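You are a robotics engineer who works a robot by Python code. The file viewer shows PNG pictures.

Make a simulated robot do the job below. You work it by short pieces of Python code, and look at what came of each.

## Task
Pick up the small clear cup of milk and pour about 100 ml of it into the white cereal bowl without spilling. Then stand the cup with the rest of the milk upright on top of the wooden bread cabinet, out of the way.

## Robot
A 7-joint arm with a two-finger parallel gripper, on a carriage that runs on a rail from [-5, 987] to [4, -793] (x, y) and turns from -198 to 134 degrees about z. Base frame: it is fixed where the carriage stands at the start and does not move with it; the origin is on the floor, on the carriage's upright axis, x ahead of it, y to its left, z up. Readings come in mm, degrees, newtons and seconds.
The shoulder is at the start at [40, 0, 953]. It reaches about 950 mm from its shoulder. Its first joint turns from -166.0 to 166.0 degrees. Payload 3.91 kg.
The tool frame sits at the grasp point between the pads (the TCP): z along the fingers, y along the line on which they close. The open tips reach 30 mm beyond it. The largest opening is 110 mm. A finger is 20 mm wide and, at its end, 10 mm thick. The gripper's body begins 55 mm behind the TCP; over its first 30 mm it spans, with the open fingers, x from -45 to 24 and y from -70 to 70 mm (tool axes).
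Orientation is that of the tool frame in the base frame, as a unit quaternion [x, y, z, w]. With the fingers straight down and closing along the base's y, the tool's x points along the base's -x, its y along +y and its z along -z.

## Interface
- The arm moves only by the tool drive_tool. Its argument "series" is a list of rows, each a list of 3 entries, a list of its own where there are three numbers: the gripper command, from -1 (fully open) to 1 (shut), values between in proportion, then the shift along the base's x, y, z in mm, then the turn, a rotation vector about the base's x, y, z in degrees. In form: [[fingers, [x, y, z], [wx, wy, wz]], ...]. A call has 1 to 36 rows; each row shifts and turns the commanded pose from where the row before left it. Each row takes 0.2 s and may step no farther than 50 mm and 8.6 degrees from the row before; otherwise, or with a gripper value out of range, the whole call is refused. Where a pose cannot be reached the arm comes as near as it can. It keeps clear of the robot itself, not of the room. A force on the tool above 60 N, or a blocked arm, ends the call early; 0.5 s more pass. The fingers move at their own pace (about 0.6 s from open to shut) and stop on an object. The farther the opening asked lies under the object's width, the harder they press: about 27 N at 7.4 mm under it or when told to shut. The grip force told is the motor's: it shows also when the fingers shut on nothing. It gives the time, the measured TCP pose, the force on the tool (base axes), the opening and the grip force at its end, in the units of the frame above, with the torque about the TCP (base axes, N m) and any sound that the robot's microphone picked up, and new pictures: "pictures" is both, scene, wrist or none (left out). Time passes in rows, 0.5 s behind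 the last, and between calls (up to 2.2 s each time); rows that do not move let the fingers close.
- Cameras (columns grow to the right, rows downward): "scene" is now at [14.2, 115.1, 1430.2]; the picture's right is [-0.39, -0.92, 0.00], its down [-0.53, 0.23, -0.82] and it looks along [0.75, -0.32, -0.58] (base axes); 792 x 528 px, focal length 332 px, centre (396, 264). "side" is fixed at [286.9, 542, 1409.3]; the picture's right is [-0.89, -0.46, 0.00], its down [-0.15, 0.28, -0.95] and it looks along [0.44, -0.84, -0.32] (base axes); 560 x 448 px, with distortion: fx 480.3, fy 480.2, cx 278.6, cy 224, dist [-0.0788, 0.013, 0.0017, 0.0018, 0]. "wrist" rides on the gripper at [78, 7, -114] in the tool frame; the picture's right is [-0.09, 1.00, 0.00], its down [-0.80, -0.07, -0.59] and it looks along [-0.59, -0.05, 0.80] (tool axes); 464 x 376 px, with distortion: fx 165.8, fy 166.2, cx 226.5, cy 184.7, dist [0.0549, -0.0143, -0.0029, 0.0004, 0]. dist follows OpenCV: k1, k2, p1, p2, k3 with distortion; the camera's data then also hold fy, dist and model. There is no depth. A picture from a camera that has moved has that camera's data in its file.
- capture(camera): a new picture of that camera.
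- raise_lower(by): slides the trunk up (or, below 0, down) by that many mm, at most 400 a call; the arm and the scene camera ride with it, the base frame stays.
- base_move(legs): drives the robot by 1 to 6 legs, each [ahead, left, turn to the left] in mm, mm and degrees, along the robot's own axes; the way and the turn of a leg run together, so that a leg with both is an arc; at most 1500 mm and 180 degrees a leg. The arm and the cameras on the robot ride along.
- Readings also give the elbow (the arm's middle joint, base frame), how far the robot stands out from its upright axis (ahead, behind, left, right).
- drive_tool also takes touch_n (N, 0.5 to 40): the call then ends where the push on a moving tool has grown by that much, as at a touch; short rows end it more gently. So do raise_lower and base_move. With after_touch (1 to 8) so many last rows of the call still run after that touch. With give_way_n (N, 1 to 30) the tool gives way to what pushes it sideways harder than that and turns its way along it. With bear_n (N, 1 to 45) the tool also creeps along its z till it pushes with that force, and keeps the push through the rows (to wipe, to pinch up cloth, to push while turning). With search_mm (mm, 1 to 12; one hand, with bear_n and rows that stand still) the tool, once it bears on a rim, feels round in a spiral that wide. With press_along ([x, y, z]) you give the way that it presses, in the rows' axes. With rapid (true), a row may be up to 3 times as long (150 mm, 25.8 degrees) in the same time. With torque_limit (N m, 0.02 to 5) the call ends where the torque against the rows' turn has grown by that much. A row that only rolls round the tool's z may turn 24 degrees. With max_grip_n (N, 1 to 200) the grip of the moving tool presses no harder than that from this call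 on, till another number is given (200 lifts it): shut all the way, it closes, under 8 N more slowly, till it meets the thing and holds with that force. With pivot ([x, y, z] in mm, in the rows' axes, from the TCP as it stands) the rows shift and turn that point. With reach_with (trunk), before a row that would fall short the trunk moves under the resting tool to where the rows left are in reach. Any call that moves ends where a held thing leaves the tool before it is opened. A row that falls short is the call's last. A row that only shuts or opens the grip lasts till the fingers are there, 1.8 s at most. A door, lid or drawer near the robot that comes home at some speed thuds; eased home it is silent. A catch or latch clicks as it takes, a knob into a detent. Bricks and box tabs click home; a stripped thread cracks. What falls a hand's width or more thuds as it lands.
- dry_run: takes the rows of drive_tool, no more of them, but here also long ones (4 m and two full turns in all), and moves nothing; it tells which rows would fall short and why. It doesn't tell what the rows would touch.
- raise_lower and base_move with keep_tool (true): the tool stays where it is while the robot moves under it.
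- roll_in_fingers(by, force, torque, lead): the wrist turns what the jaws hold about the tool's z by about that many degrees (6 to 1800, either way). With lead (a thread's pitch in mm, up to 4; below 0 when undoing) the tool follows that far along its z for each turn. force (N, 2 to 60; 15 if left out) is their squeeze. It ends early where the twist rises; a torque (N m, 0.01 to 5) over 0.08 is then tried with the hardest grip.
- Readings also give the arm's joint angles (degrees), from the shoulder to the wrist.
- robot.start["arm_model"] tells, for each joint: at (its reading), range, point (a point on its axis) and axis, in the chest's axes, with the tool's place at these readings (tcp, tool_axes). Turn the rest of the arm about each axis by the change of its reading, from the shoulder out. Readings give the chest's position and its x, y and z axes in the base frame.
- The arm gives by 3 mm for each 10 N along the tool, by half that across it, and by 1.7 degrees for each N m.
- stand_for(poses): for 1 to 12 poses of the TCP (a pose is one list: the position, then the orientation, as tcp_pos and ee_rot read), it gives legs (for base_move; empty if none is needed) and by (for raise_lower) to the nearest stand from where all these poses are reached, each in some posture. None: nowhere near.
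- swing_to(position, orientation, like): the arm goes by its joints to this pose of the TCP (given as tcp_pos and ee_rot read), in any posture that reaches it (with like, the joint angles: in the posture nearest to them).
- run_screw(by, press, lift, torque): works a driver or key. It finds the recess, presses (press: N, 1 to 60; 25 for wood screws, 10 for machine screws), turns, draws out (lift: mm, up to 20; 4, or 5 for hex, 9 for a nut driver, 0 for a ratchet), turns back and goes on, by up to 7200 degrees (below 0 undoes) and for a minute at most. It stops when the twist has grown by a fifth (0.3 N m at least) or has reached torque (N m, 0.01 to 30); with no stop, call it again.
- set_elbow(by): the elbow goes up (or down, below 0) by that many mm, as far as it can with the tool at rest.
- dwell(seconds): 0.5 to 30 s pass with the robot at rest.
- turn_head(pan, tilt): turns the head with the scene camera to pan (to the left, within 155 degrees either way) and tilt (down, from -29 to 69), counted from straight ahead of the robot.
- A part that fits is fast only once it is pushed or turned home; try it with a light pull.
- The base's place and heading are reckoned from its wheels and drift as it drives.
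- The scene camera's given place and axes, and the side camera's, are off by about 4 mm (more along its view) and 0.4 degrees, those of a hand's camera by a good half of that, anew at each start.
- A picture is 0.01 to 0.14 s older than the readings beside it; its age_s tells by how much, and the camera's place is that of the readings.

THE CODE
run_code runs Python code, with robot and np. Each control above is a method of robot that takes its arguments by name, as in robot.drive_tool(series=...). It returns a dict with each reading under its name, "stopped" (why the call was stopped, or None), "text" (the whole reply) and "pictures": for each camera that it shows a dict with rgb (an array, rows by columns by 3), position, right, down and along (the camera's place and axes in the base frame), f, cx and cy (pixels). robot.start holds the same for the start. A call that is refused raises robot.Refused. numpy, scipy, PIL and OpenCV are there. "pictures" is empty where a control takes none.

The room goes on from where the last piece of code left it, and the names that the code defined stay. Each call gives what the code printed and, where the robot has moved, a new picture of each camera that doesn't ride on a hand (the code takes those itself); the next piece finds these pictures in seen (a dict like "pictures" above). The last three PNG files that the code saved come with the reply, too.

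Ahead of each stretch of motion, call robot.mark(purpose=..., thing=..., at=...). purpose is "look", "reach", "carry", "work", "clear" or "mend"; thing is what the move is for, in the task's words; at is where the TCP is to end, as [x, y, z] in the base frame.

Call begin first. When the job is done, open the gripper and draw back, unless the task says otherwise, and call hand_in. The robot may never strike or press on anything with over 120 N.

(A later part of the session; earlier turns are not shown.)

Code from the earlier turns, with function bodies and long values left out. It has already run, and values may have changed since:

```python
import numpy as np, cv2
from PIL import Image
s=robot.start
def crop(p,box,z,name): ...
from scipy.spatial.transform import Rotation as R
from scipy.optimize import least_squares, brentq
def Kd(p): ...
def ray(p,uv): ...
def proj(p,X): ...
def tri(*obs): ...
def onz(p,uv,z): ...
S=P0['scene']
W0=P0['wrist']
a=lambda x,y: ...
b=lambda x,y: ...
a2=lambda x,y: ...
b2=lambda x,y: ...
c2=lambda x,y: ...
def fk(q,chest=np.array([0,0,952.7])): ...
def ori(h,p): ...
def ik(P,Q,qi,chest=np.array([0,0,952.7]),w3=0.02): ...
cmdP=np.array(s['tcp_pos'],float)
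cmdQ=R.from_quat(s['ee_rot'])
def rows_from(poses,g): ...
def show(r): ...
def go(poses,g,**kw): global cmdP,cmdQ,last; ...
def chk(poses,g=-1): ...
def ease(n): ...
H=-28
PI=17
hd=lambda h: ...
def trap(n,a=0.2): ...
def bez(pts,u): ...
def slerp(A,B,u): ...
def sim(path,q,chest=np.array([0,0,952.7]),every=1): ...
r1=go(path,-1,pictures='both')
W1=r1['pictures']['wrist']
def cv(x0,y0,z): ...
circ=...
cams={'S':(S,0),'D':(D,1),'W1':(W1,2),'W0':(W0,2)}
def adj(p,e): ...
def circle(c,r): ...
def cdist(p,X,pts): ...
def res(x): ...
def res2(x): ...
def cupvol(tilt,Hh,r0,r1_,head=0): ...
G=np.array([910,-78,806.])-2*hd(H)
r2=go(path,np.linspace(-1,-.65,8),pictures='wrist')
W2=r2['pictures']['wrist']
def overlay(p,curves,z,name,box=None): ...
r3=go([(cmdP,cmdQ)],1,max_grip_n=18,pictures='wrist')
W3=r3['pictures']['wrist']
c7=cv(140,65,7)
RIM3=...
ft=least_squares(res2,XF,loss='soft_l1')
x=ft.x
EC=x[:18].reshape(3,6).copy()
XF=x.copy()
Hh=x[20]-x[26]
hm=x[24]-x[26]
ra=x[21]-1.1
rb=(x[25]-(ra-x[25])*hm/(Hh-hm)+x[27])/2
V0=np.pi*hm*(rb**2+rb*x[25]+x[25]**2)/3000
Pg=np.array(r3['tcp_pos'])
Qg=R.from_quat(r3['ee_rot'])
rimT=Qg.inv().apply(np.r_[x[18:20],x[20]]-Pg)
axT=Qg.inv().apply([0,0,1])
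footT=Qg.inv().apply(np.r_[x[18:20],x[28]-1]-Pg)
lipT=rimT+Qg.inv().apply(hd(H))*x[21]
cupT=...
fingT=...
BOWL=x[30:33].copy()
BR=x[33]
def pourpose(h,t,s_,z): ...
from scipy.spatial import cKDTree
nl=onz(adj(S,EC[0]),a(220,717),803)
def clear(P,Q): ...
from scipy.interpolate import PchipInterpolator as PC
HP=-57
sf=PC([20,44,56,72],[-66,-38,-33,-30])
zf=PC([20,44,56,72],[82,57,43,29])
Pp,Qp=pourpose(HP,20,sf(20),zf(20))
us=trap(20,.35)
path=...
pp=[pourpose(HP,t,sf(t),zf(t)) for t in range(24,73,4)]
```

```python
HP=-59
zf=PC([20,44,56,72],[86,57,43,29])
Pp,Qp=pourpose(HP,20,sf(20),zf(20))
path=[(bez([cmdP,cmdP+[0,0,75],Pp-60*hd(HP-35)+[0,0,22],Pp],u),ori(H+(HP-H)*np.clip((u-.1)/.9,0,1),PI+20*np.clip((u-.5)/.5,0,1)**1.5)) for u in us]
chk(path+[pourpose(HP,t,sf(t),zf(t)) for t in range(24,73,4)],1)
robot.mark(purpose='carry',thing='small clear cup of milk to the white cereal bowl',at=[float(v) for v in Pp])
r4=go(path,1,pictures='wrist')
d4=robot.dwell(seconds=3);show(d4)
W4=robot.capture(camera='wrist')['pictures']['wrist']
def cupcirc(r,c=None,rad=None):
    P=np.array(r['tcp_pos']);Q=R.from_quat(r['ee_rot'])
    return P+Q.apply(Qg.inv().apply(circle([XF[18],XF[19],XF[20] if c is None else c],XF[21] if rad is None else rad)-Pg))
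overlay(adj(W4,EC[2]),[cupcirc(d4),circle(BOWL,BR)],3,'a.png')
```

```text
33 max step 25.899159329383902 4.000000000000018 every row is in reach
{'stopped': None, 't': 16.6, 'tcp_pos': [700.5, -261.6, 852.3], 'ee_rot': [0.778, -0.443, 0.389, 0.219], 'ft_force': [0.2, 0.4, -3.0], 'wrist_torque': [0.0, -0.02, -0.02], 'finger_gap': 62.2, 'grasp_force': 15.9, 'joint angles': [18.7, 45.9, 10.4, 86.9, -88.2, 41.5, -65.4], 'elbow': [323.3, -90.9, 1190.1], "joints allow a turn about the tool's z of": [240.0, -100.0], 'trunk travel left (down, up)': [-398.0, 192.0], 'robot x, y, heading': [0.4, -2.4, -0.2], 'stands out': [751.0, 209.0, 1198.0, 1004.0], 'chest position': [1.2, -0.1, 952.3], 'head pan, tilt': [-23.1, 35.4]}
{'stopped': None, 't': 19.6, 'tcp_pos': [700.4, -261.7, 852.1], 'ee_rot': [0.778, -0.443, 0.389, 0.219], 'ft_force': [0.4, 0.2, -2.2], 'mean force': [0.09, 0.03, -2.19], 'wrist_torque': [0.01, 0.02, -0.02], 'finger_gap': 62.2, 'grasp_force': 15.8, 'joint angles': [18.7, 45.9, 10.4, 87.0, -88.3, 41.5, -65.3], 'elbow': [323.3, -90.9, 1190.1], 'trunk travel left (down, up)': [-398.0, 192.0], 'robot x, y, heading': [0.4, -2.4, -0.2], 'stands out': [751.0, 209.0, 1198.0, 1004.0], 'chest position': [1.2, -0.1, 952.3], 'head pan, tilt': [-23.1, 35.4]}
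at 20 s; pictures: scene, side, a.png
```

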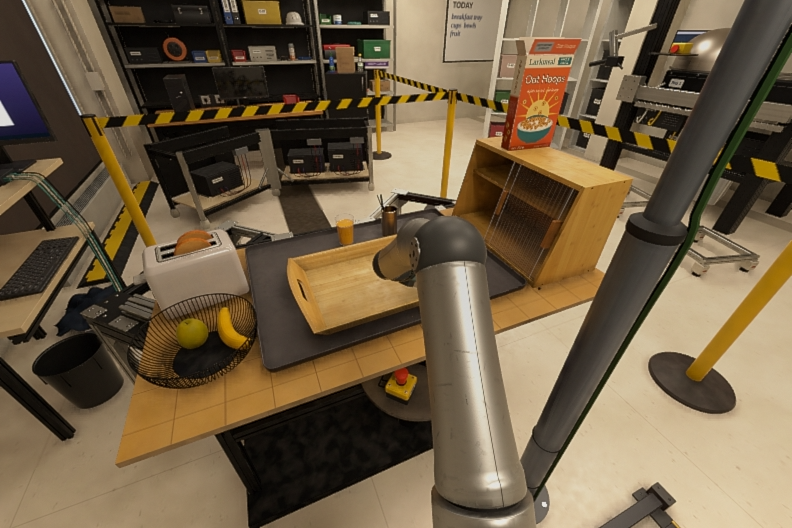

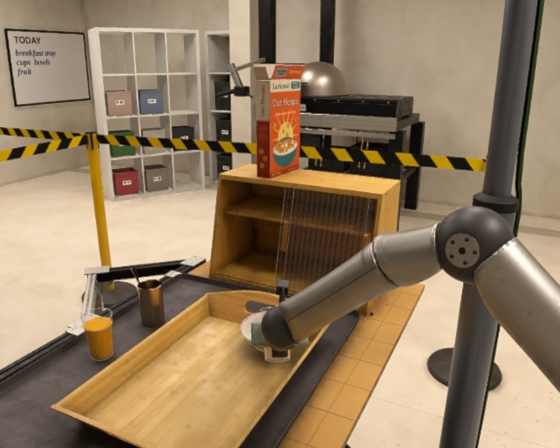

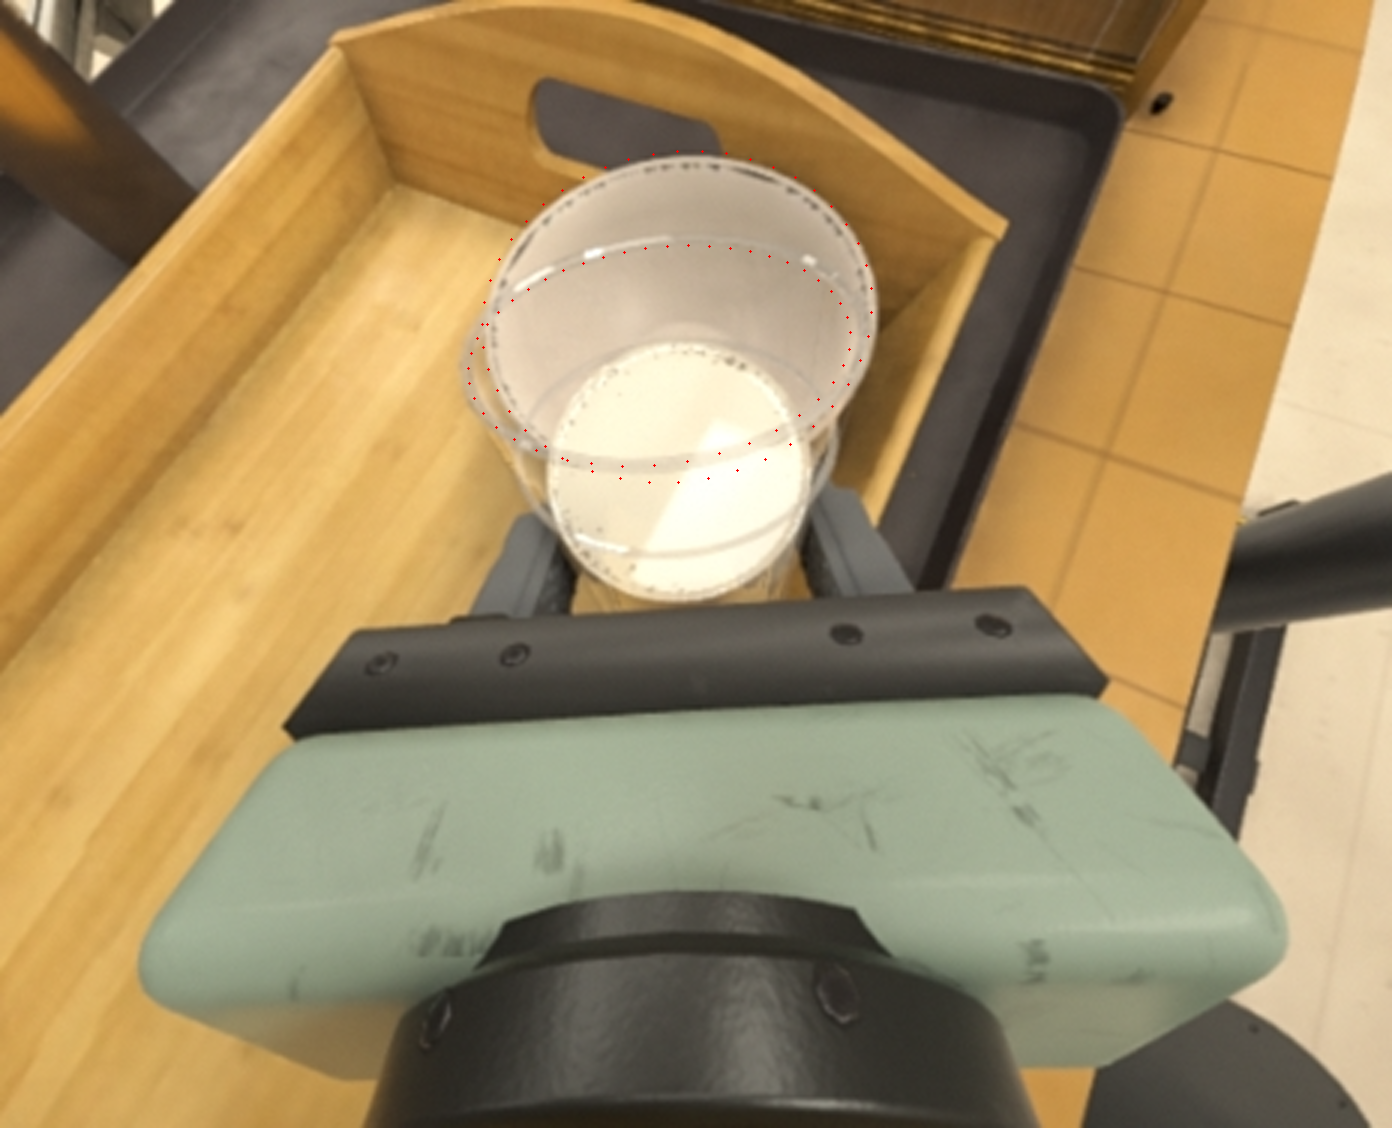

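```python
C3=adj(W3,EC[2])
for j,n in enumerate(['rim','ring','milk']): print(n,cdist(C3,circle([XF[18],XF[19],XF[20+2*j]],XF[21+2*j]),circ[n][-1][1]))
overlay(C3,[cupcirc(r3)],7,'a.png',(140,45,310,215))
overlay(adj(W4,EC[2]),[cupcirc(d4),circle(BOWL,BR)],7,'b.png',(140,45,310,215))
print(ft.status,ft.nfev)
```

```text
rim [-0.02 -0.1  -0.17 -0.04 -0.23 -0.16 -0.   -0.11  0.43  0.76 -0.05 -0.14 -0.33 -0.21  0.33  0.18]
ring [-0.2   0.41 -0.16 -0.23  0.08  0.13 -1.12  1.22  0.25 -0.13 -0.21  0.5 ]
milk [ 0.5  -0.3   0.3   0.03  0.47 -0.27 -0.01 -0.94 -0.66  0.08  0.13  0.1 ]
2 17
at 20 s; pictures: a.png, b.png
```

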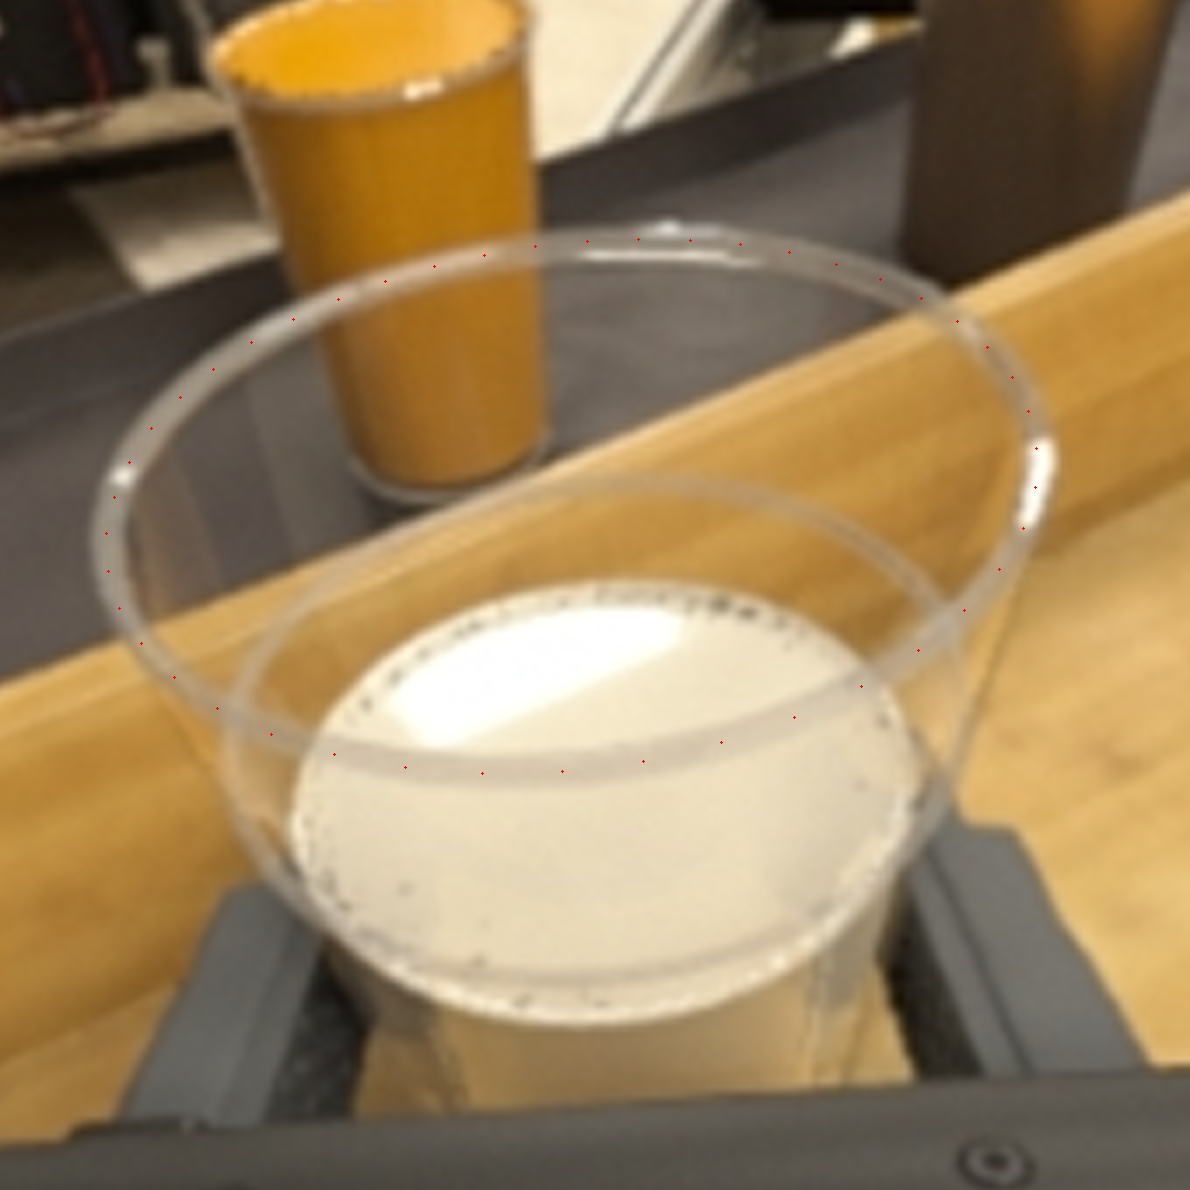

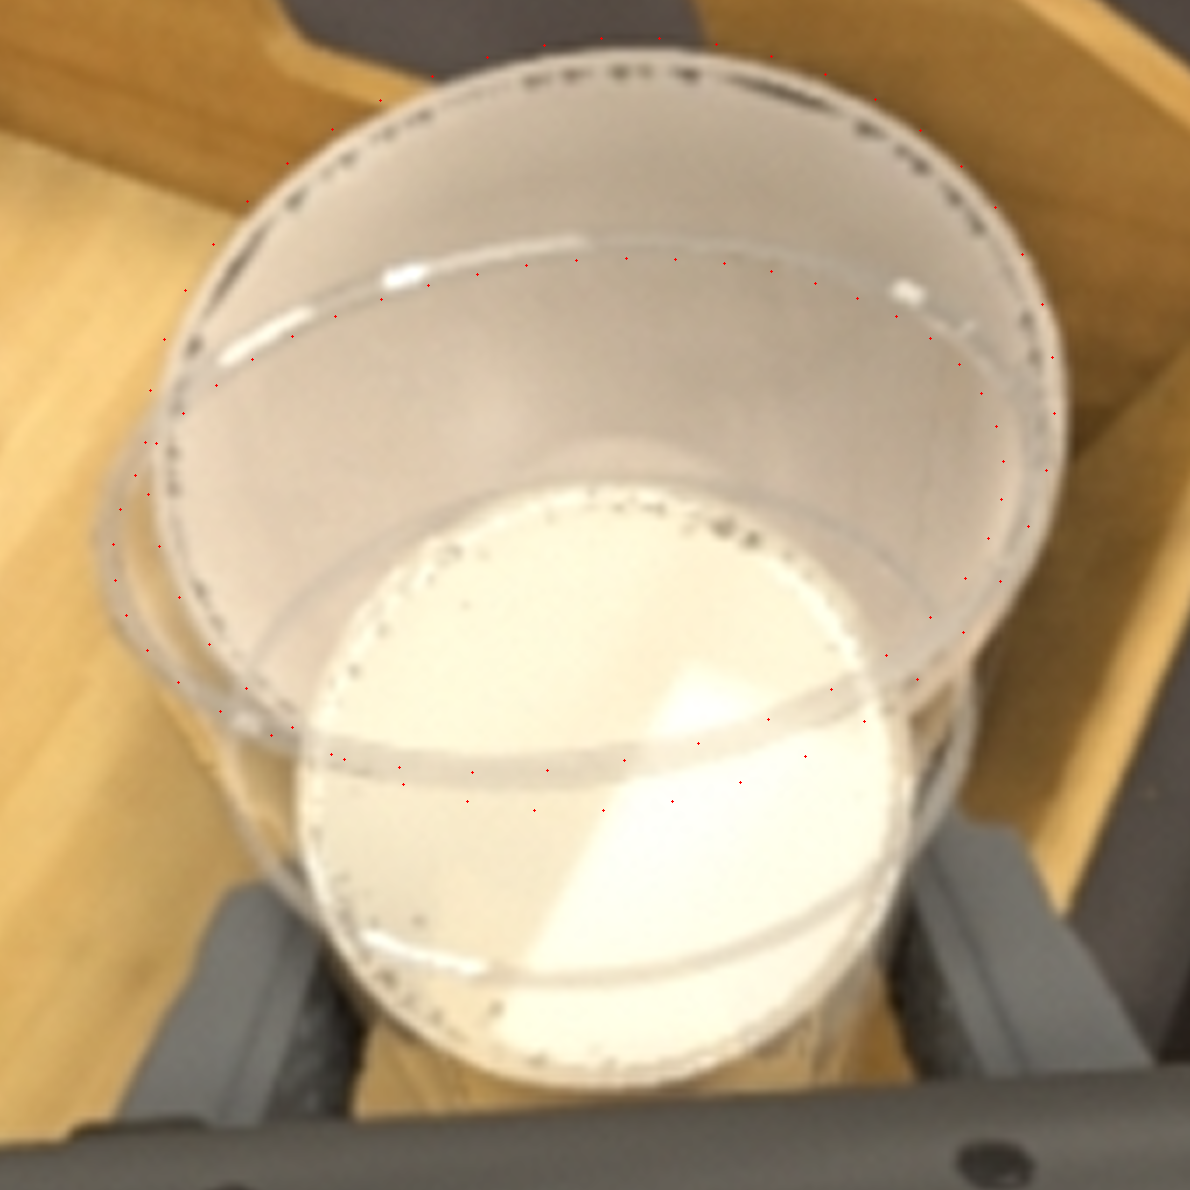

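```python
for Wc,r in((W0,s),(W1,r1),(W2,r2),(W3,r3),(r4['pictures']['wrist'],r4),(W4,d4)):
    P=np.array(r['tcp_pos']);Q=R.from_quat(r['ee_rot'])
    print(Q.inv().apply(Wc['position']-P),Q.inv().apply(Wc['along'])*100,Q.inv().apply(Wc['right'])*100, np.degrees(np.arccos(Q.apply(axT)[2])))
```

```text
[  77.5    4.8 -113.7] [-59.1   -5.21  80.49] [-8.69 99.62  0.07] 73.01718150258964
[  77.09    7.72 -113.67] [-59.35  -5.15  80.31] [-8.87 99.61 -0.18] 0.11450266500666835
[  76.85    8.2  -114.28] [-59.36  -5.17  80.29] [-8.81 99.61 -0.09] 8.537736462515939e-07
[  76.22    6.64 -112.59] [-59.34  -5.19  80.32] [-8.75 99.62 -0.03] 8.537736462515939e-07
[  77.64    7.84 -116.03] [-59.16  -5.3   80.45] [-8.92 99.6  -0.01] 20.016678562198514
[  77.61    7.92 -116.08] [-59.15  -5.29  80.46] [-8.94 99.59 -0.02] 20.016678562198514
at 20 s; pictures: none, as the robot has not moved
```

```python
tf=PC([0,1,3,8,12,20,26,29],[20,21,26,41,49,60,66,67.3])
pp=[pourpose(HP,float(t),sf(t),zf(t)) for t in tf(np.arange(1,30))]
robot.mark(purpose='work',thing='pour about 100 ml of milk into the white cereal bowl',at=[float(v) for v in pp[-1][0]])
r5=go(pp,1,pictures='wrist')
d5=robot.dwell(seconds=1.5);show(d5)
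W5=robot.capture(camera='wrist')['pictures']['wrist']
print('tilt',np.degrees(np.arccos(R.from_quat(d5['ee_rot']).apply(axT)[2])))
crop(r5['pictures']['wrist'],(100,0,360,215),5,'a.png');crop(W5,(100,0,360,215),5,'b.png')
```

```text
{'stopped': None, 't': 25.6, 'tcp_pos': [711.7, -279.0, 851.7], 'ee_rot': [0.869, -0.492, 0.043, 0.024], 'ft_force': [-0.7, 0.2, -1.6], 'wrist_torque': [0.05, 0.01, -0.02], 'finger_gap': 62.0, 'grasp_force': 16.3, 'joint angles': [34.0, 65.2, 38.0, 41.6, -38.9, 77.0, -129.9], 'elbow': [349.9, -179.6, 1084.4], "joints allow a turn about the tool's z of": [320.0, -40.0], 'trunk travel left (down, up)': [-398.0, 192.0], 'robot x, y, heading': [0.4, -2.4, -0.2], 'stands out': [769.0, 209.0, 1198.0, 1004.0], 'chest position': [1.2, -0.3, 952.3], 'head pan, tilt': [-23.1, 35.4]}
{'stopped': None, 't': 27.2, 'tcp_pos': [711.6, -278.8, 851.7], 'ee_rot': [0.869, -0.492, 0.042, 0.024], 'ft_force': [0.1, 0.4, -1.4], 'mean force': [-0.16, 0.0, -1.66], 'wrist_torque': [0.01, -0.02, -0.01], 'finger_gap': 61.9, 'grasp_force': 15.8, 'joint angles': [34.0, 65.2, 38.0, 41.6, -38.9, 77.0, -129.8], 'elbow': [349.9, -179.6, 1084.4], 'trunk travel left (down, up)': [-398.0, 192.0], 'robot x, y, heading': [0.4, -2.4, -0.2], 'stands out': [769.0, 209.0, 1198.0, 1004.0], 'chest position': [1.2, -0.1, 952.3], 'head pan, tilt': [-23.1, 35.4]}
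tilt 67.47061665420551
at 27 s; pictures: scene, side, a.png, b.png
```

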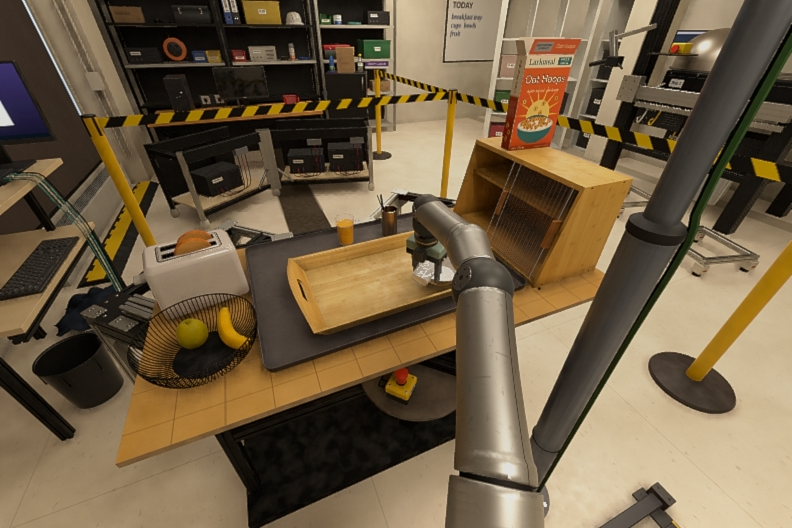

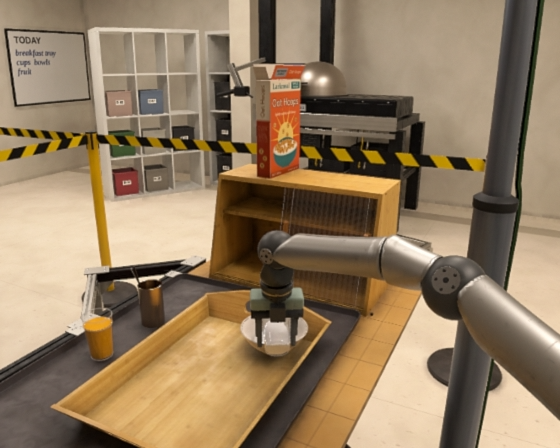

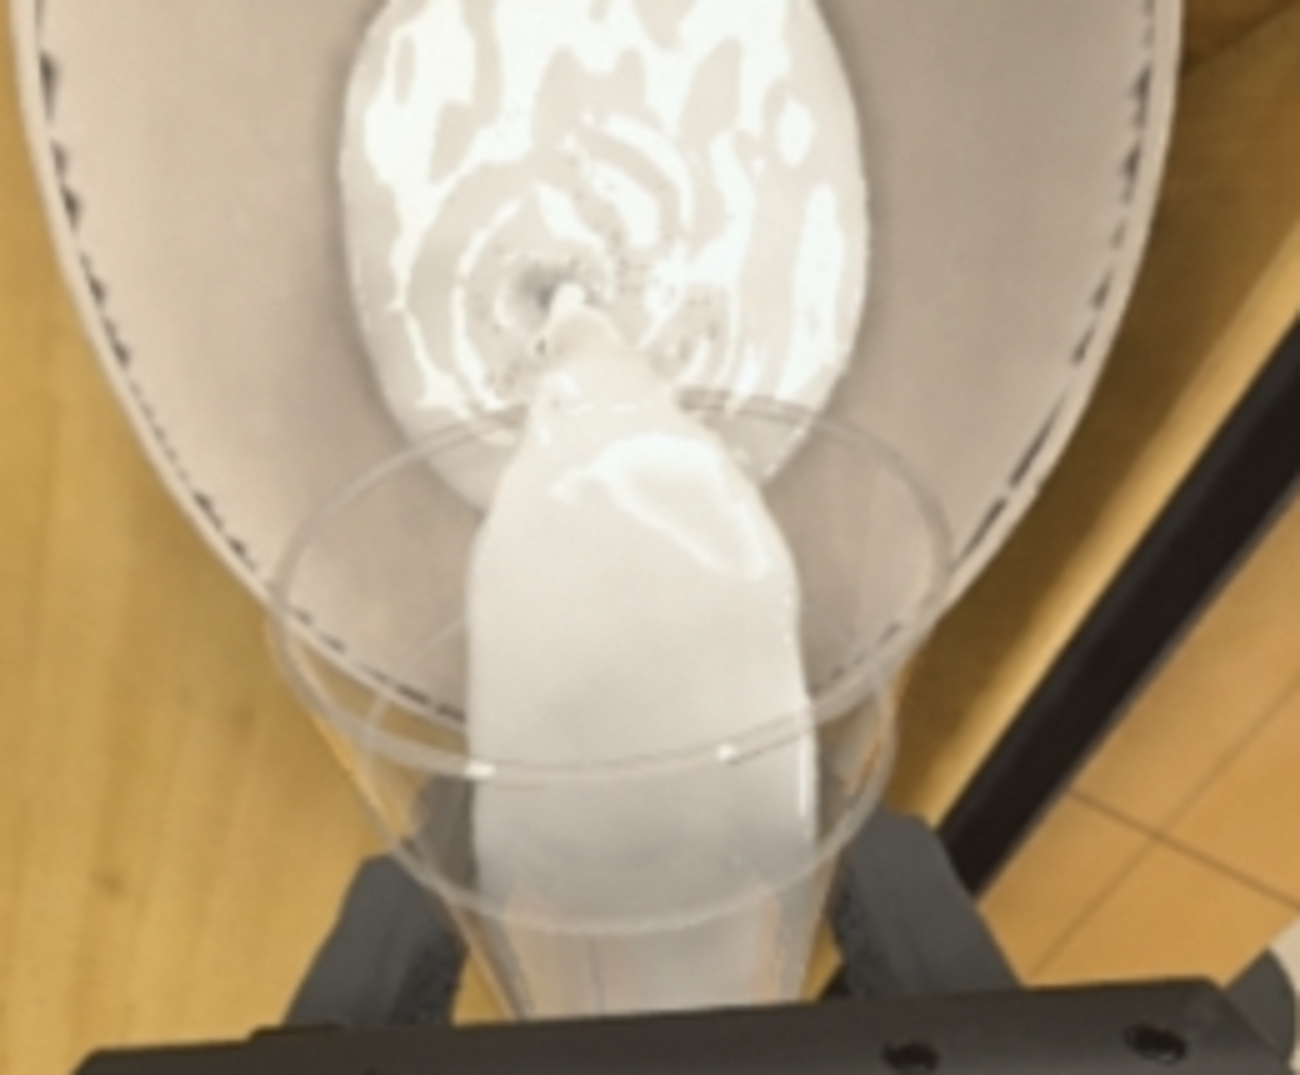

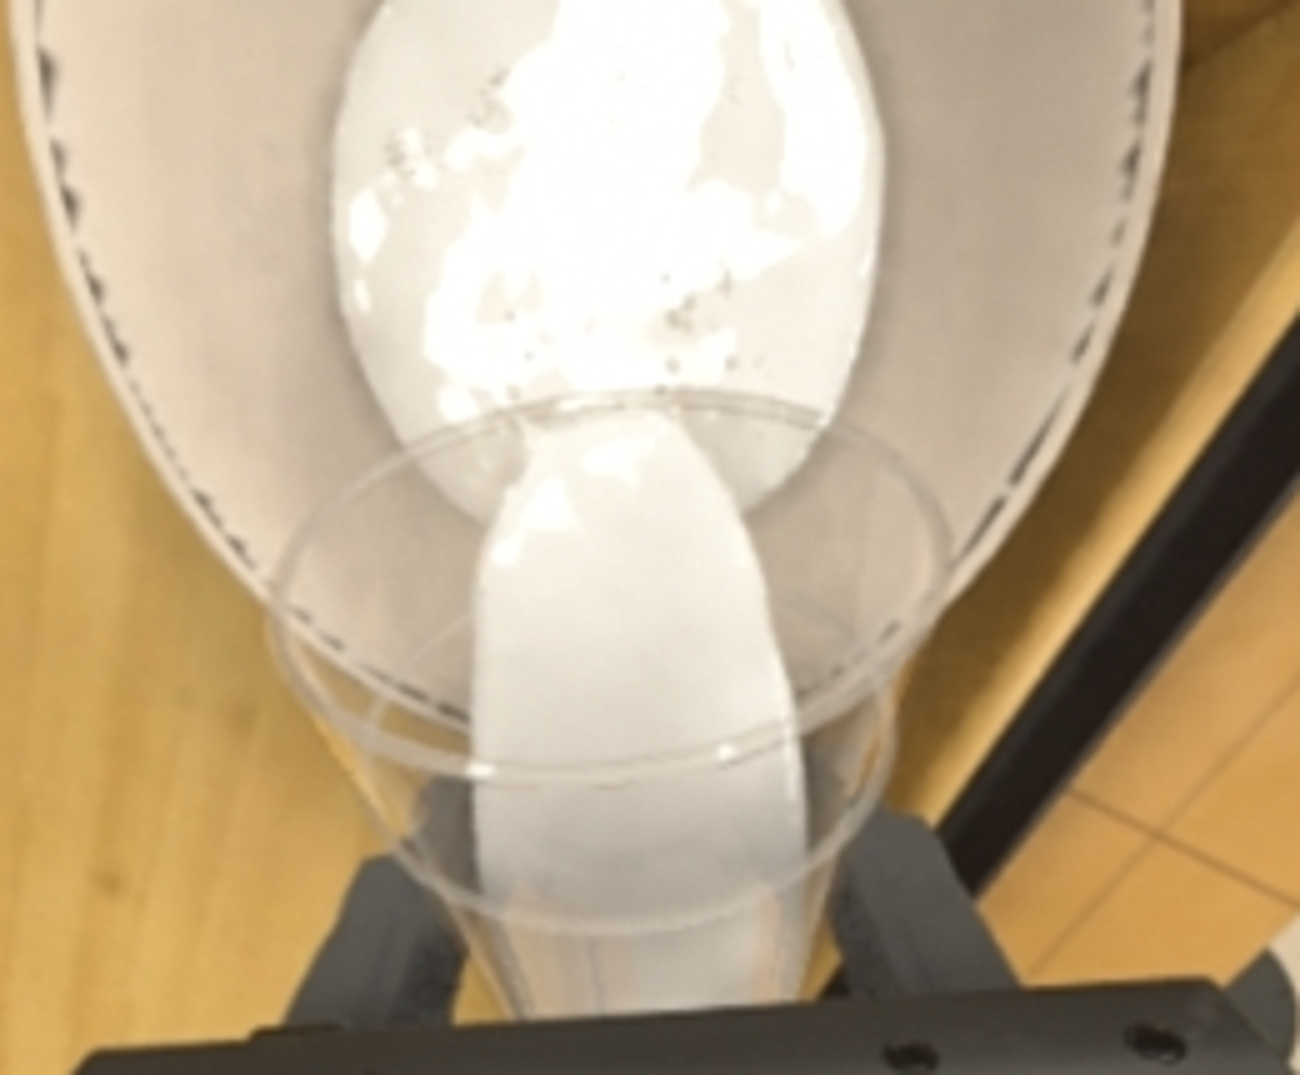

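```python
d6=robot.dwell(seconds=6);show(d6)
W6=robot.capture(camera='wrist')['pictures']['wrist']
def camat(r,img):
    # hand camera fixed in the tool frame as at the grasp
    P=np.array(r['tcp_pos']);Q=R.from_quat(r['ee_rot'])*Qg.inv();c=dict(C3);c['rgb']=img['rgb']
    c['position']=P+Q.apply(C3['position']-Pg)
    for k in('right','down','along'): c[k]=Q.apply(C3[k])
    return c
def surf(r,head):
    P=np.array(r['tcp_pos']);Q=R.from_quat(r['ee_rot'])*Qg.inv()
    A=P+Q.apply(circle([XF[18],XF[19],XF[20]],ra)-Pg);B=P+Q.apply(circle([XF[18],XF[19],XF[26]],rb)-Pg)
    z=A[:,2].min()+head;u=(z-A[:,2])/(B[:,2]-A[:,2]);m=(u>=0)&(u<=1)
    return (A+(B-A)*u[:,None])[m][::2]
overlay(camat(d6,W6),[cupcirc(d6),surf(d6,0),surf(d6,3)],7,'a.png',(140,45,310,215))
crop(W6,(0,0,464,376),3,'b.png')
crop(robot.capture(camera='side')['pictures']['side'],(220,280,340,390),9,'c.png')
```

```text
{'stopped': None, 't': 35.6, 'tcp_pos': [711.6, -278.8, 851.8], 'ee_rot': [0.87, -0.49, 0.043, 0.024], 'ft_force': [-0.4, -0.3, -1.9], 'mean force': [-0.09, -0.02, -1.18], 'wrist_torque': [0.02, 0.0, 0.04], 'finger_gap': 61.9, 'grasp_force': 15.8, 'joint angles': [34.0, 65.2, 38.0, 41.6, -38.9, 77.0, -129.8], 'elbow': [349.9, -179.6, 1084.4], 'trunk travel left (down, up)': [-398.0, 192.0], 'robot x, y, heading': [0.4, -2.4, -0.2], 'stands out': [769.0, 209.0, 1198.0, 1004.0], 'chest position': [1.2, -0.1, 952.3], 'head pan, tilt': [-23.1, 35.4]}
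at 36 s; pictures: scene, side, a.png, b.png, c.png
```

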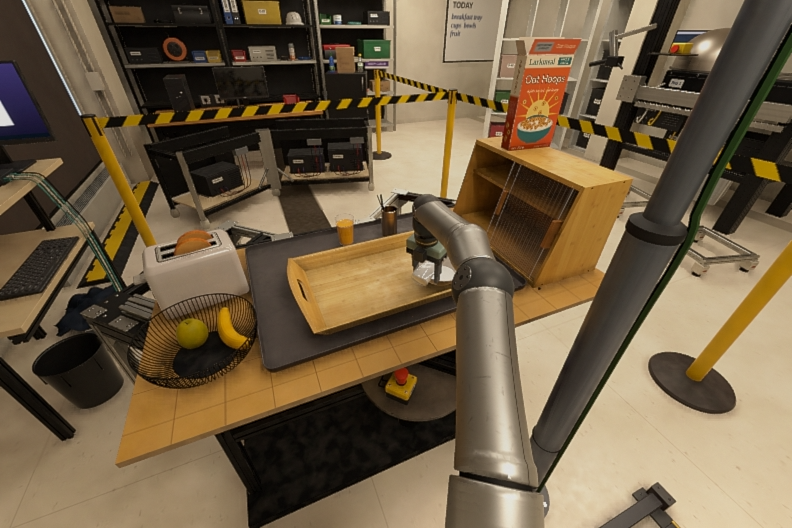

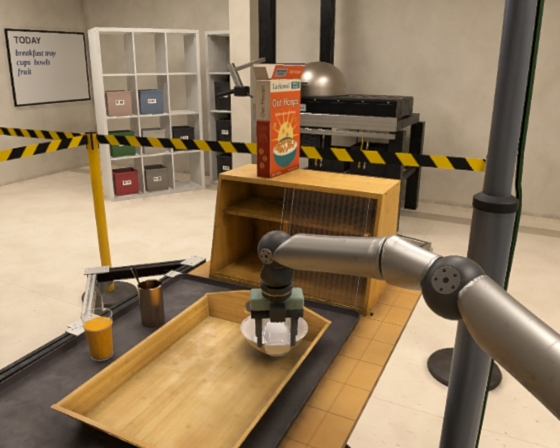

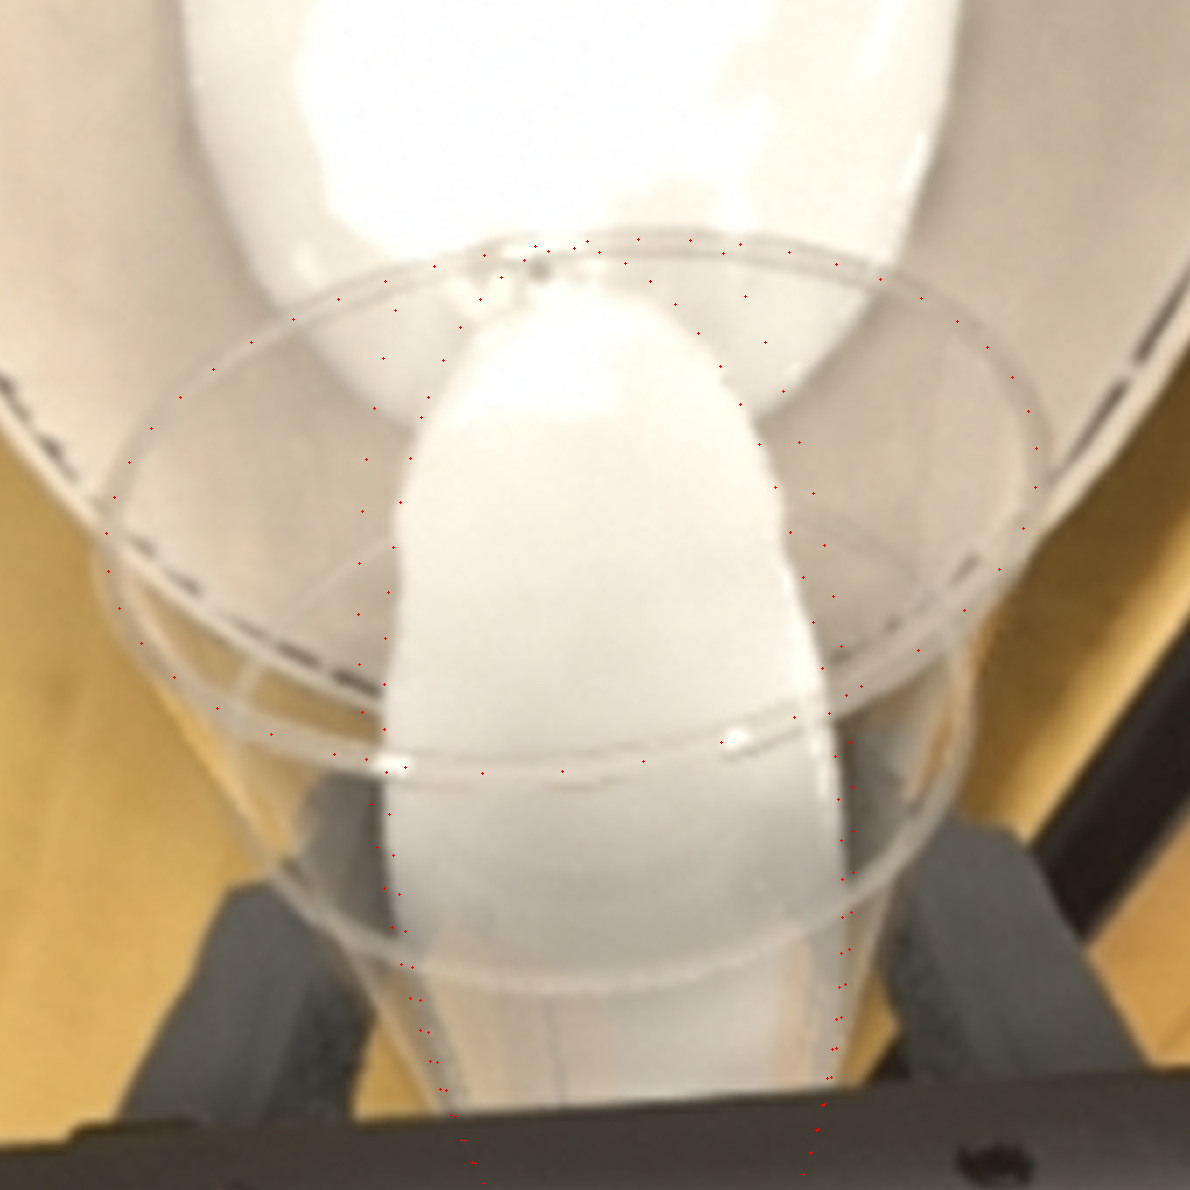

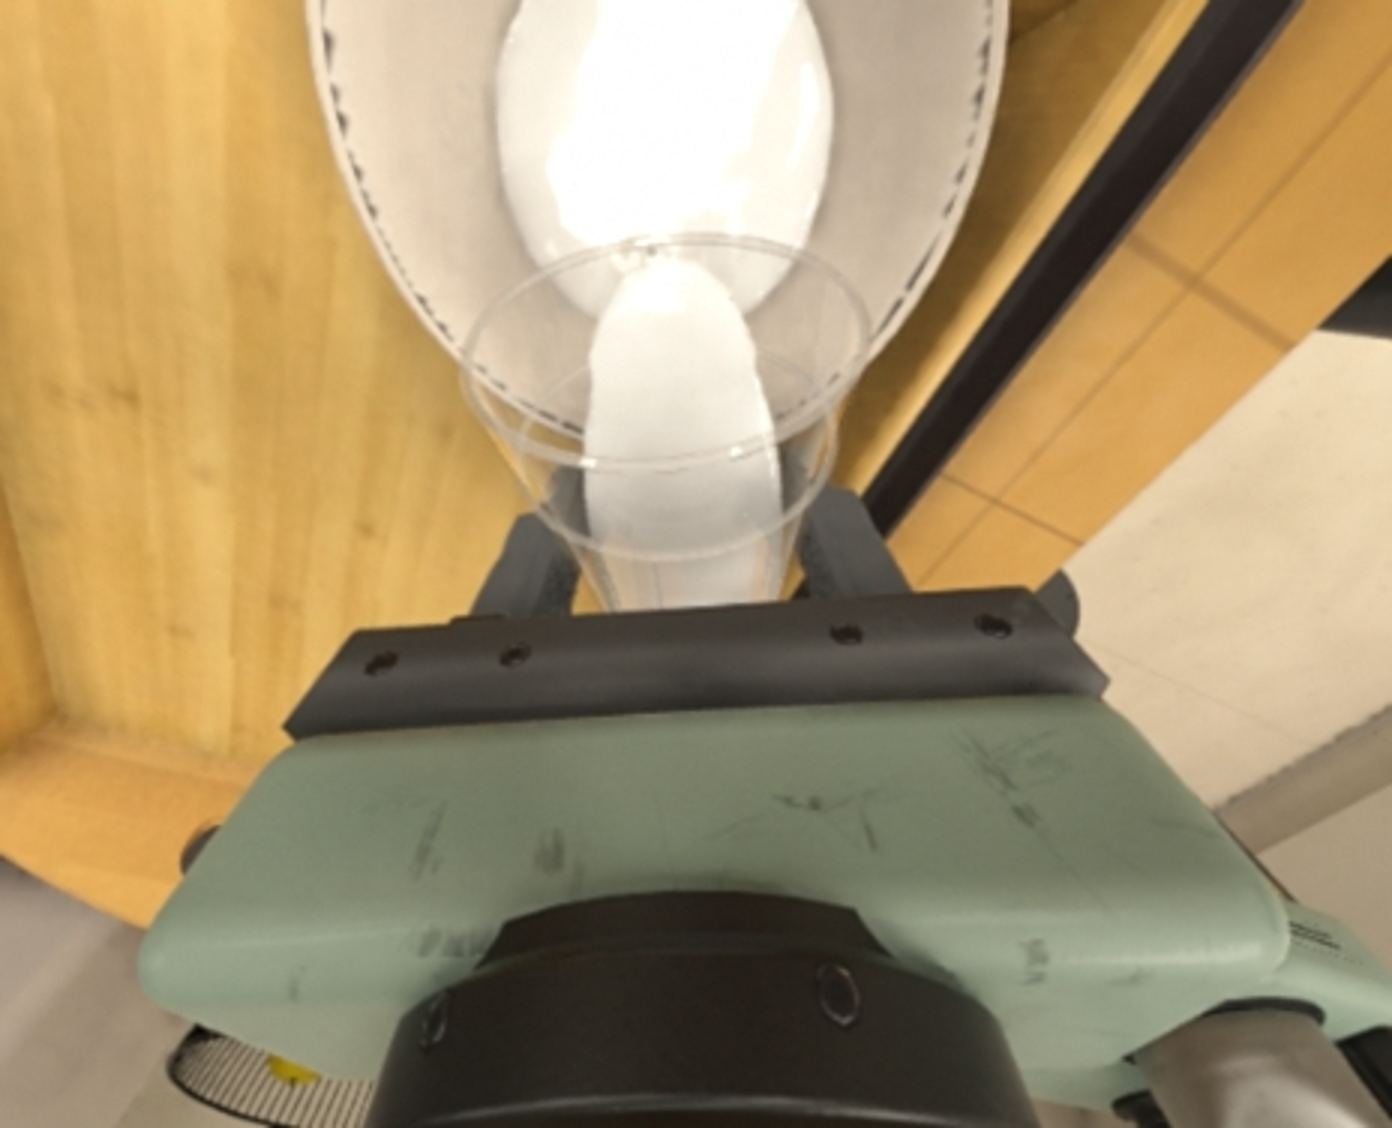

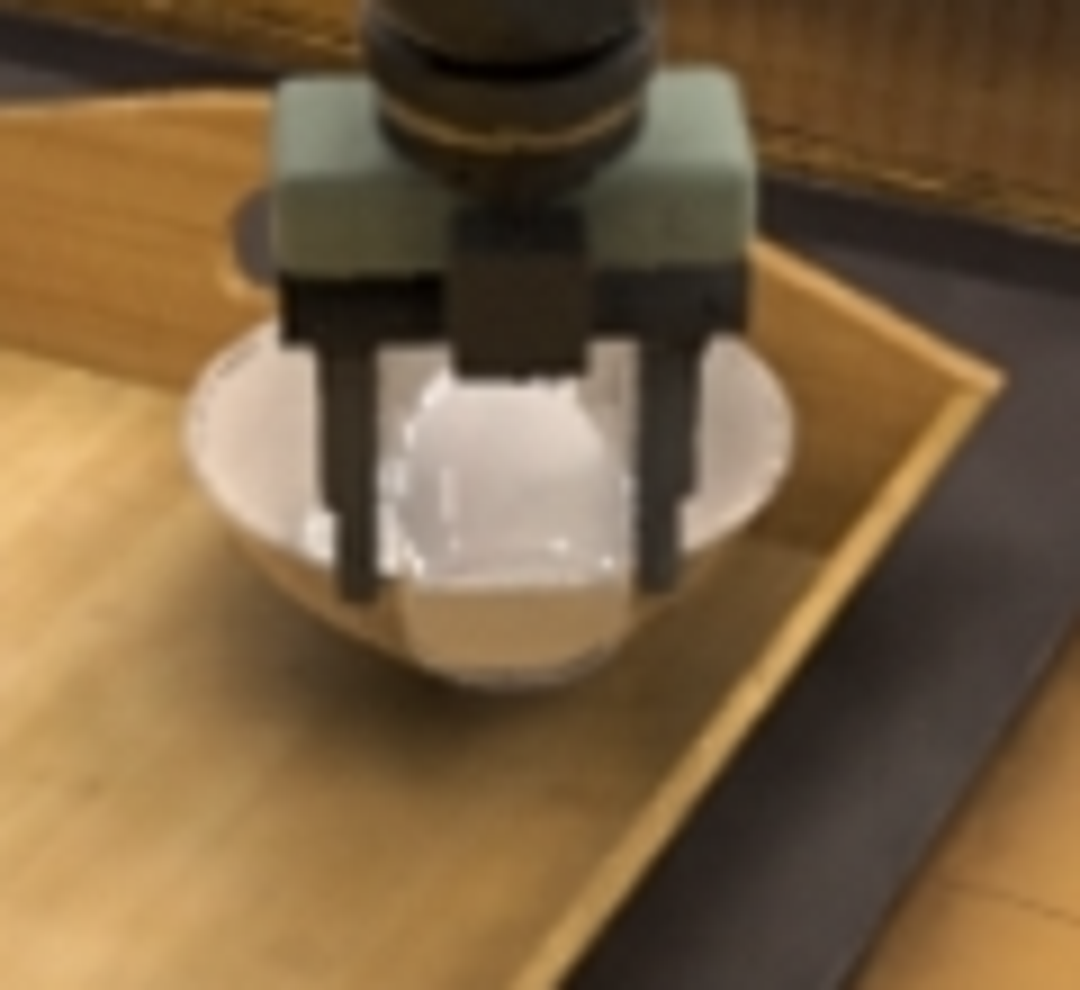

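```python
CP=np.array([121,-436,1040.]);CH=-98
back=[pourpose(HP,t,sf(t),zf(t)+dz) for t,dz in [(65.5,0),(61,1),(54.5,3),(47,7)]]
Pb=back[-1][0]
n=28;uu=trap(n,.3);tl=PC([0,1,3,5,7,9,n],[47,39.5,24.5,11,3,0,0])
for i,u in enumerate(uu):
    back.append((bez([Pb,Pb+[-10,0,130],(300,-265,1030),(185,-330,1040),CP],u),ori(HP+(CH-HP)*np.clip((u-.45)/.55,0,1)**2,PI+float(tl(i+1)))))
print([clear(*p) for p in back[:16]])
qc=sim(back,d6['joint angles'],every=2);chk(back,1)
print(np.round([np.linalg.norm(r[1]) for r in rows_from(back,1)]))
```

```text
[(13, 27, 51), (14, 26, 48), (15, 25, 46), (18, 26, 47), (17, 27, 48), (18, 30, 53), (21, 34, 63), (27, 41, 77), (43, 51, 94), (62, 65, 111), (85, 81, 129), (112, 98, 145), (142, 120, 159), (174, 148, 171), (208, 181, 182), (243, 215, 191)]
0 [ 711. -277.  852.] [  23.   60.    4.   45.   -9.   69. -139.] 0.0 elb [ 361. -132. 1112.] wr [ 697. -254. 1055.] pole 374
2 [ 709. -274.  852.] [  19.   53.   -0.   60.  -14.   54. -133.] 0.0 elb [ 349. -105. 1152.] wr [ 676. -219. 1046.] pole 396
4 [ 708. -273.  858.] [  15.   48.   -1.   73.  -35.   39. -113.] 0.0 elb [ 335.  -82. 1181.] wr [ 650. -176. 1029.] pole 419
6 [ 704. -273.  875.] [ 13.  44.  -1.  83. -68.  34. -82.] 0.0 elb [ 325.  -66. 1199.] wr [ 625. -141. 1011.] pole 437
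8 [ 684. -273.  903.] [ 12.  40.  -0.  93. -96.  40. -55.] 0.0 elb [ 309.  -56. 1218.] wr [ 591. -118.  999.] pole 437
10 [ 640. -273.  935.] [  12.   34.   -0.  104. -110.   47.  -42.] 0.0 elb [ 278.  -51. 1247.] wr [ 541. -108. 1005.] pole 399
12 [ 574. -275.  963.] [  14.   25.   -0.  117. -117.   50.  -35.] 0.0 elb [ 228.  -46. 1282.] wr [ 474. -107. 1023.] pole 345
14 [ 500. -280.  986.] [  17.   14.   -0.  129. -122.   49.  -32.] 0.0 elb [ 164.  -39. 1312.] wr [ 399. -112. 1046.] pole 286
16 [ 423. -289. 1004.] [  23.    3.   -0.  140. -129.   46.  -29.] 0.0 elb [  96.  -24. 1330.] wr [ 322. -121. 1064.] pole 233
18 [ 349. -301. 1017.] [  23.   -7.   -8.  147. -134.   41.  -29.] 3.9 elb [  33.   -2. 1334.] wr [ 255. -133. 1080.] pole 193
20 [ 283. -319. 1027.] [ -15.  -22.  -47.  147. -121.   45.  -54.] 26.3 elb [ -67.  -57. 1315.] wr [ 215. -156. 1111.] pole 160
22 [ 227. -341. 1033.] [ -20.  -37.  -54.  147. -115.   55.  -71.] 33.3 elb [-148. -103. 1269.] wr [ 176. -178. 1126.] pole 150
24 [ 182. -368. 1037.] [ -12.  -36.  -54.  147. -117.   54.  -69.] 28.0 elb [-156.  -71. 1272.] wr [ 150. -196. 1125.] pole 162
26 [ 150. -396. 1039.] [  24.  -18.  -35.  147. -128.   39.  -46.] 14.0 elb [ -46.   15. 1324.] wr [ 141. -211. 1112.] pole 183
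28 [ 131. -420. 1040.] [  64.  -10.   -2.  146. -133.   37.  -32.] 0.0 elb [  25.   27. 1333.] wr [ 141. -225. 1100.] pole 201
30 [ 122. -434. 1040.] [  66.   -8.   -0.  144. -128.   39.  -35.] 0.0 elb [  35.   12. 1334.] wr [ 147. -240. 1100.] pole 208
31 [ 121. -436. 1040.] [  66.   -7.    0.  144. -127.   40.  -35.] 0.0 elb [  36.   10. 1334.] wr [ 148. -242. 1100.] pole 209
32 max step 39.91649470291956 7.598684210526311 would fall short: row 19, 20, 21, 22, 23, 24 (row 19: joint 4 at its end (1 is at the shoulder); short by 8.0 mm and 0.0 degrees; another posture of the arm reaches the last pose; with reach_with the robot looks for a place from which the rows are in reach)
[ 1.  1.  2.  4.  2.  7. 11. 15. 20. 25. 30. 34. 37. 39. 40. 40. 40. 39. 37. 35. 34. 31. 29. 27. 25. 23. 20. 17. 14. 10.  6.  2.]
at 39 s; pictures: scene, side
```

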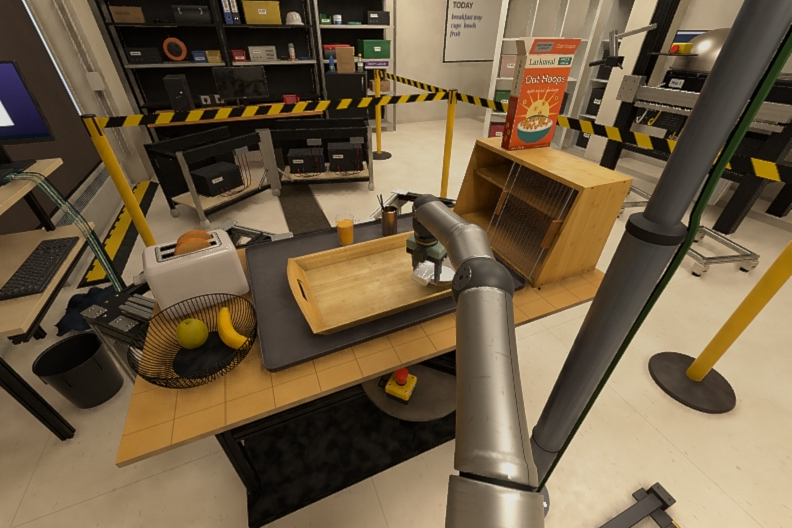

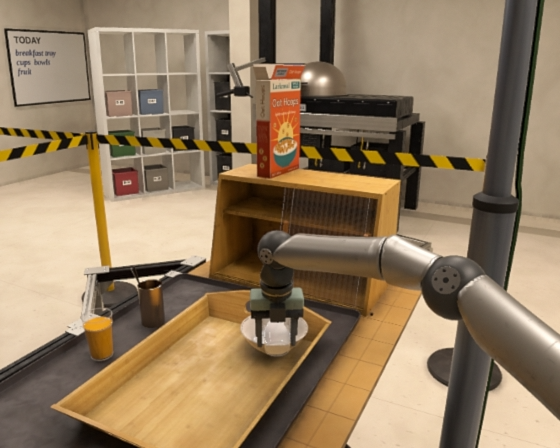

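```python
CP=np.array([121,-440,1170.]);CH=-98
back=back[:4]
n=30;uu=trap(n,.3);tl=PC([0,1,3,5,7,9,n],[47,39.5,24.5,11,3,0,0])
for i,u in enumerate(uu):
    back.append((bez([Pb,Pb+[-10,0,130],(360,-290,1160),(190,-345,1170),CP],u),ori(HP+(CH-HP)*np.clip((u-.45)/.55,0,1)**1.7,PI+float(tl(i+1)))))
print([clear(*p) for p in back[:16]])
qc=sim(back,d6['joint angles'],every=2);chk(back,1)
```

```text
[(13, 27, 51), (14, 26, 48), (15, 25, 46), (18, 26, 47), (17, 27, 47), (18, 29, 52), (19, 34, 62), (25, 42, 76), (41, 53, 94), (62, 69, 115), (87, 90, 137), (114, 113, 161), (144, 136, 183), (175, 163, 205), (208, 193, 226), (242, 226, 246)]
0 [ 711. -277.  852.] [  23.   60.    4.   45.   -9.   69. -139.] 0.0 elb [ 361. -132. 1112.] wr [ 697. -254. 1055.] pole 374
2 [ 709. -274.  852.] [  19.   53.   -0.   60.  -14.   54. -133.] 0.0 elb [ 349. -105. 1152.] wr [ 676. -219. 1046.] pole 396
4 [ 708. -273.  858.] [  15.   48.   -1.   73.  -35.   39. -113.] 0.0 elb [ 335.  -82. 1181.] wr [ 650. -176. 1029.] pole 419
6 [ 705. -273.  873.] [ 13.  45.  -1.  83. -68.  34. -82.] 0.0 elb [ 326.  -66. 1197.] wr [ 626. -142. 1009.] pole 437
8 [ 691. -274.  903.] [ 12.  41.  -0.  91. -95.  40. -57.] 0.0 elb [ 313.  -57. 1214.] wr [ 598. -119.  999.] pole 442
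10 [ 659. -276.  943.] [  12.   35.   -0.  100. -107.   46.  -46.] 0.0 elb [ 285.  -52. 1241.] wr [ 560. -111. 1013.] pole 414
12 [ 608. -280.  988.] [  13.   26.   -0.  109. -112.   47.  -43.] 0.0 elb [ 235.  -47. 1278.] wr [ 507. -112. 1048.] pole 369
14 [ 546. -287. 1031.] [  16.   15.   -0.  118. -113.   45.  -45.] 0.0 elb [ 169.  -38. 1310.] wr [ 445. -119. 1091.] pole 315
16 [ 478. -296. 1068.] [  21.    3.   -0.  126. -113.   40.  -47.] 0.0 elb [  96.  -21. 1330.] wr [ 377. -128. 1128.] pole 260
18 [ 409. -308. 1101.] [  27.   -8.   -0.  132. -113.   34.  -52.] 0.0 elb [  27.    6. 1334.] wr [ 310. -139. 1161.] pole 210
20 [ 342. -323. 1126.] [  35.  -17.   -0.  136. -109.   28.  -60.] 0.0 elb [ -22.   42. 1327.] wr [ 252. -149. 1186.] pole 171
22 [ 281. -340. 1146.] [  44.  -23.   -0.  137. -103.   23.  -69.] 0.0 elb [ -44.   79. 1317.] wr [ 205. -160. 1206.] pole 151
24 [ 227. -361. 1159.] [ 52. -26.  -0. 137. -97.  20. -76.] 0.0 elb [ -41.  105. 1311.] wr [ 170. -173. 1219.] pole 152
26 [ 182. -385. 1166.] [ 60. -26.  -0. 135. -94.  20. -79.] 0.0 elb [ -26.  113. 1311.] wr [ 150. -192. 1226.] pole 168
28 [ 150. -409. 1169.] [ 64. -23.  -0. 133. -94.  23. -79.] 0.0 elb [ -10.  103. 1317.] wr [ 143. -213. 1229.] pole 186
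30 [ 131. -428. 1170.] [ 66. -20.   0. 131. -93.  27. -77.] 0.0 elb [   1.   87. 1322.] wr [ 145. -232. 1230.] pole 200
32 [ 122. -439. 1170.] [ 66. -18.   0. 129. -93.  30. -77.] 0.0 elb [   7.   75. 1326.] wr [ 148. -244. 1230.] pole 207
33 [ 121. -440. 1170.] [ 66. -18.   0. 129. -93.  30. -77.] 0.0 elb [   8.   74. 1326.] wr [ 148. -246. 1230.] pole 208
34 max step 39.164465327434435 7.598684210526311 every row is in reach
at 40 s; pictures: scene, side
```

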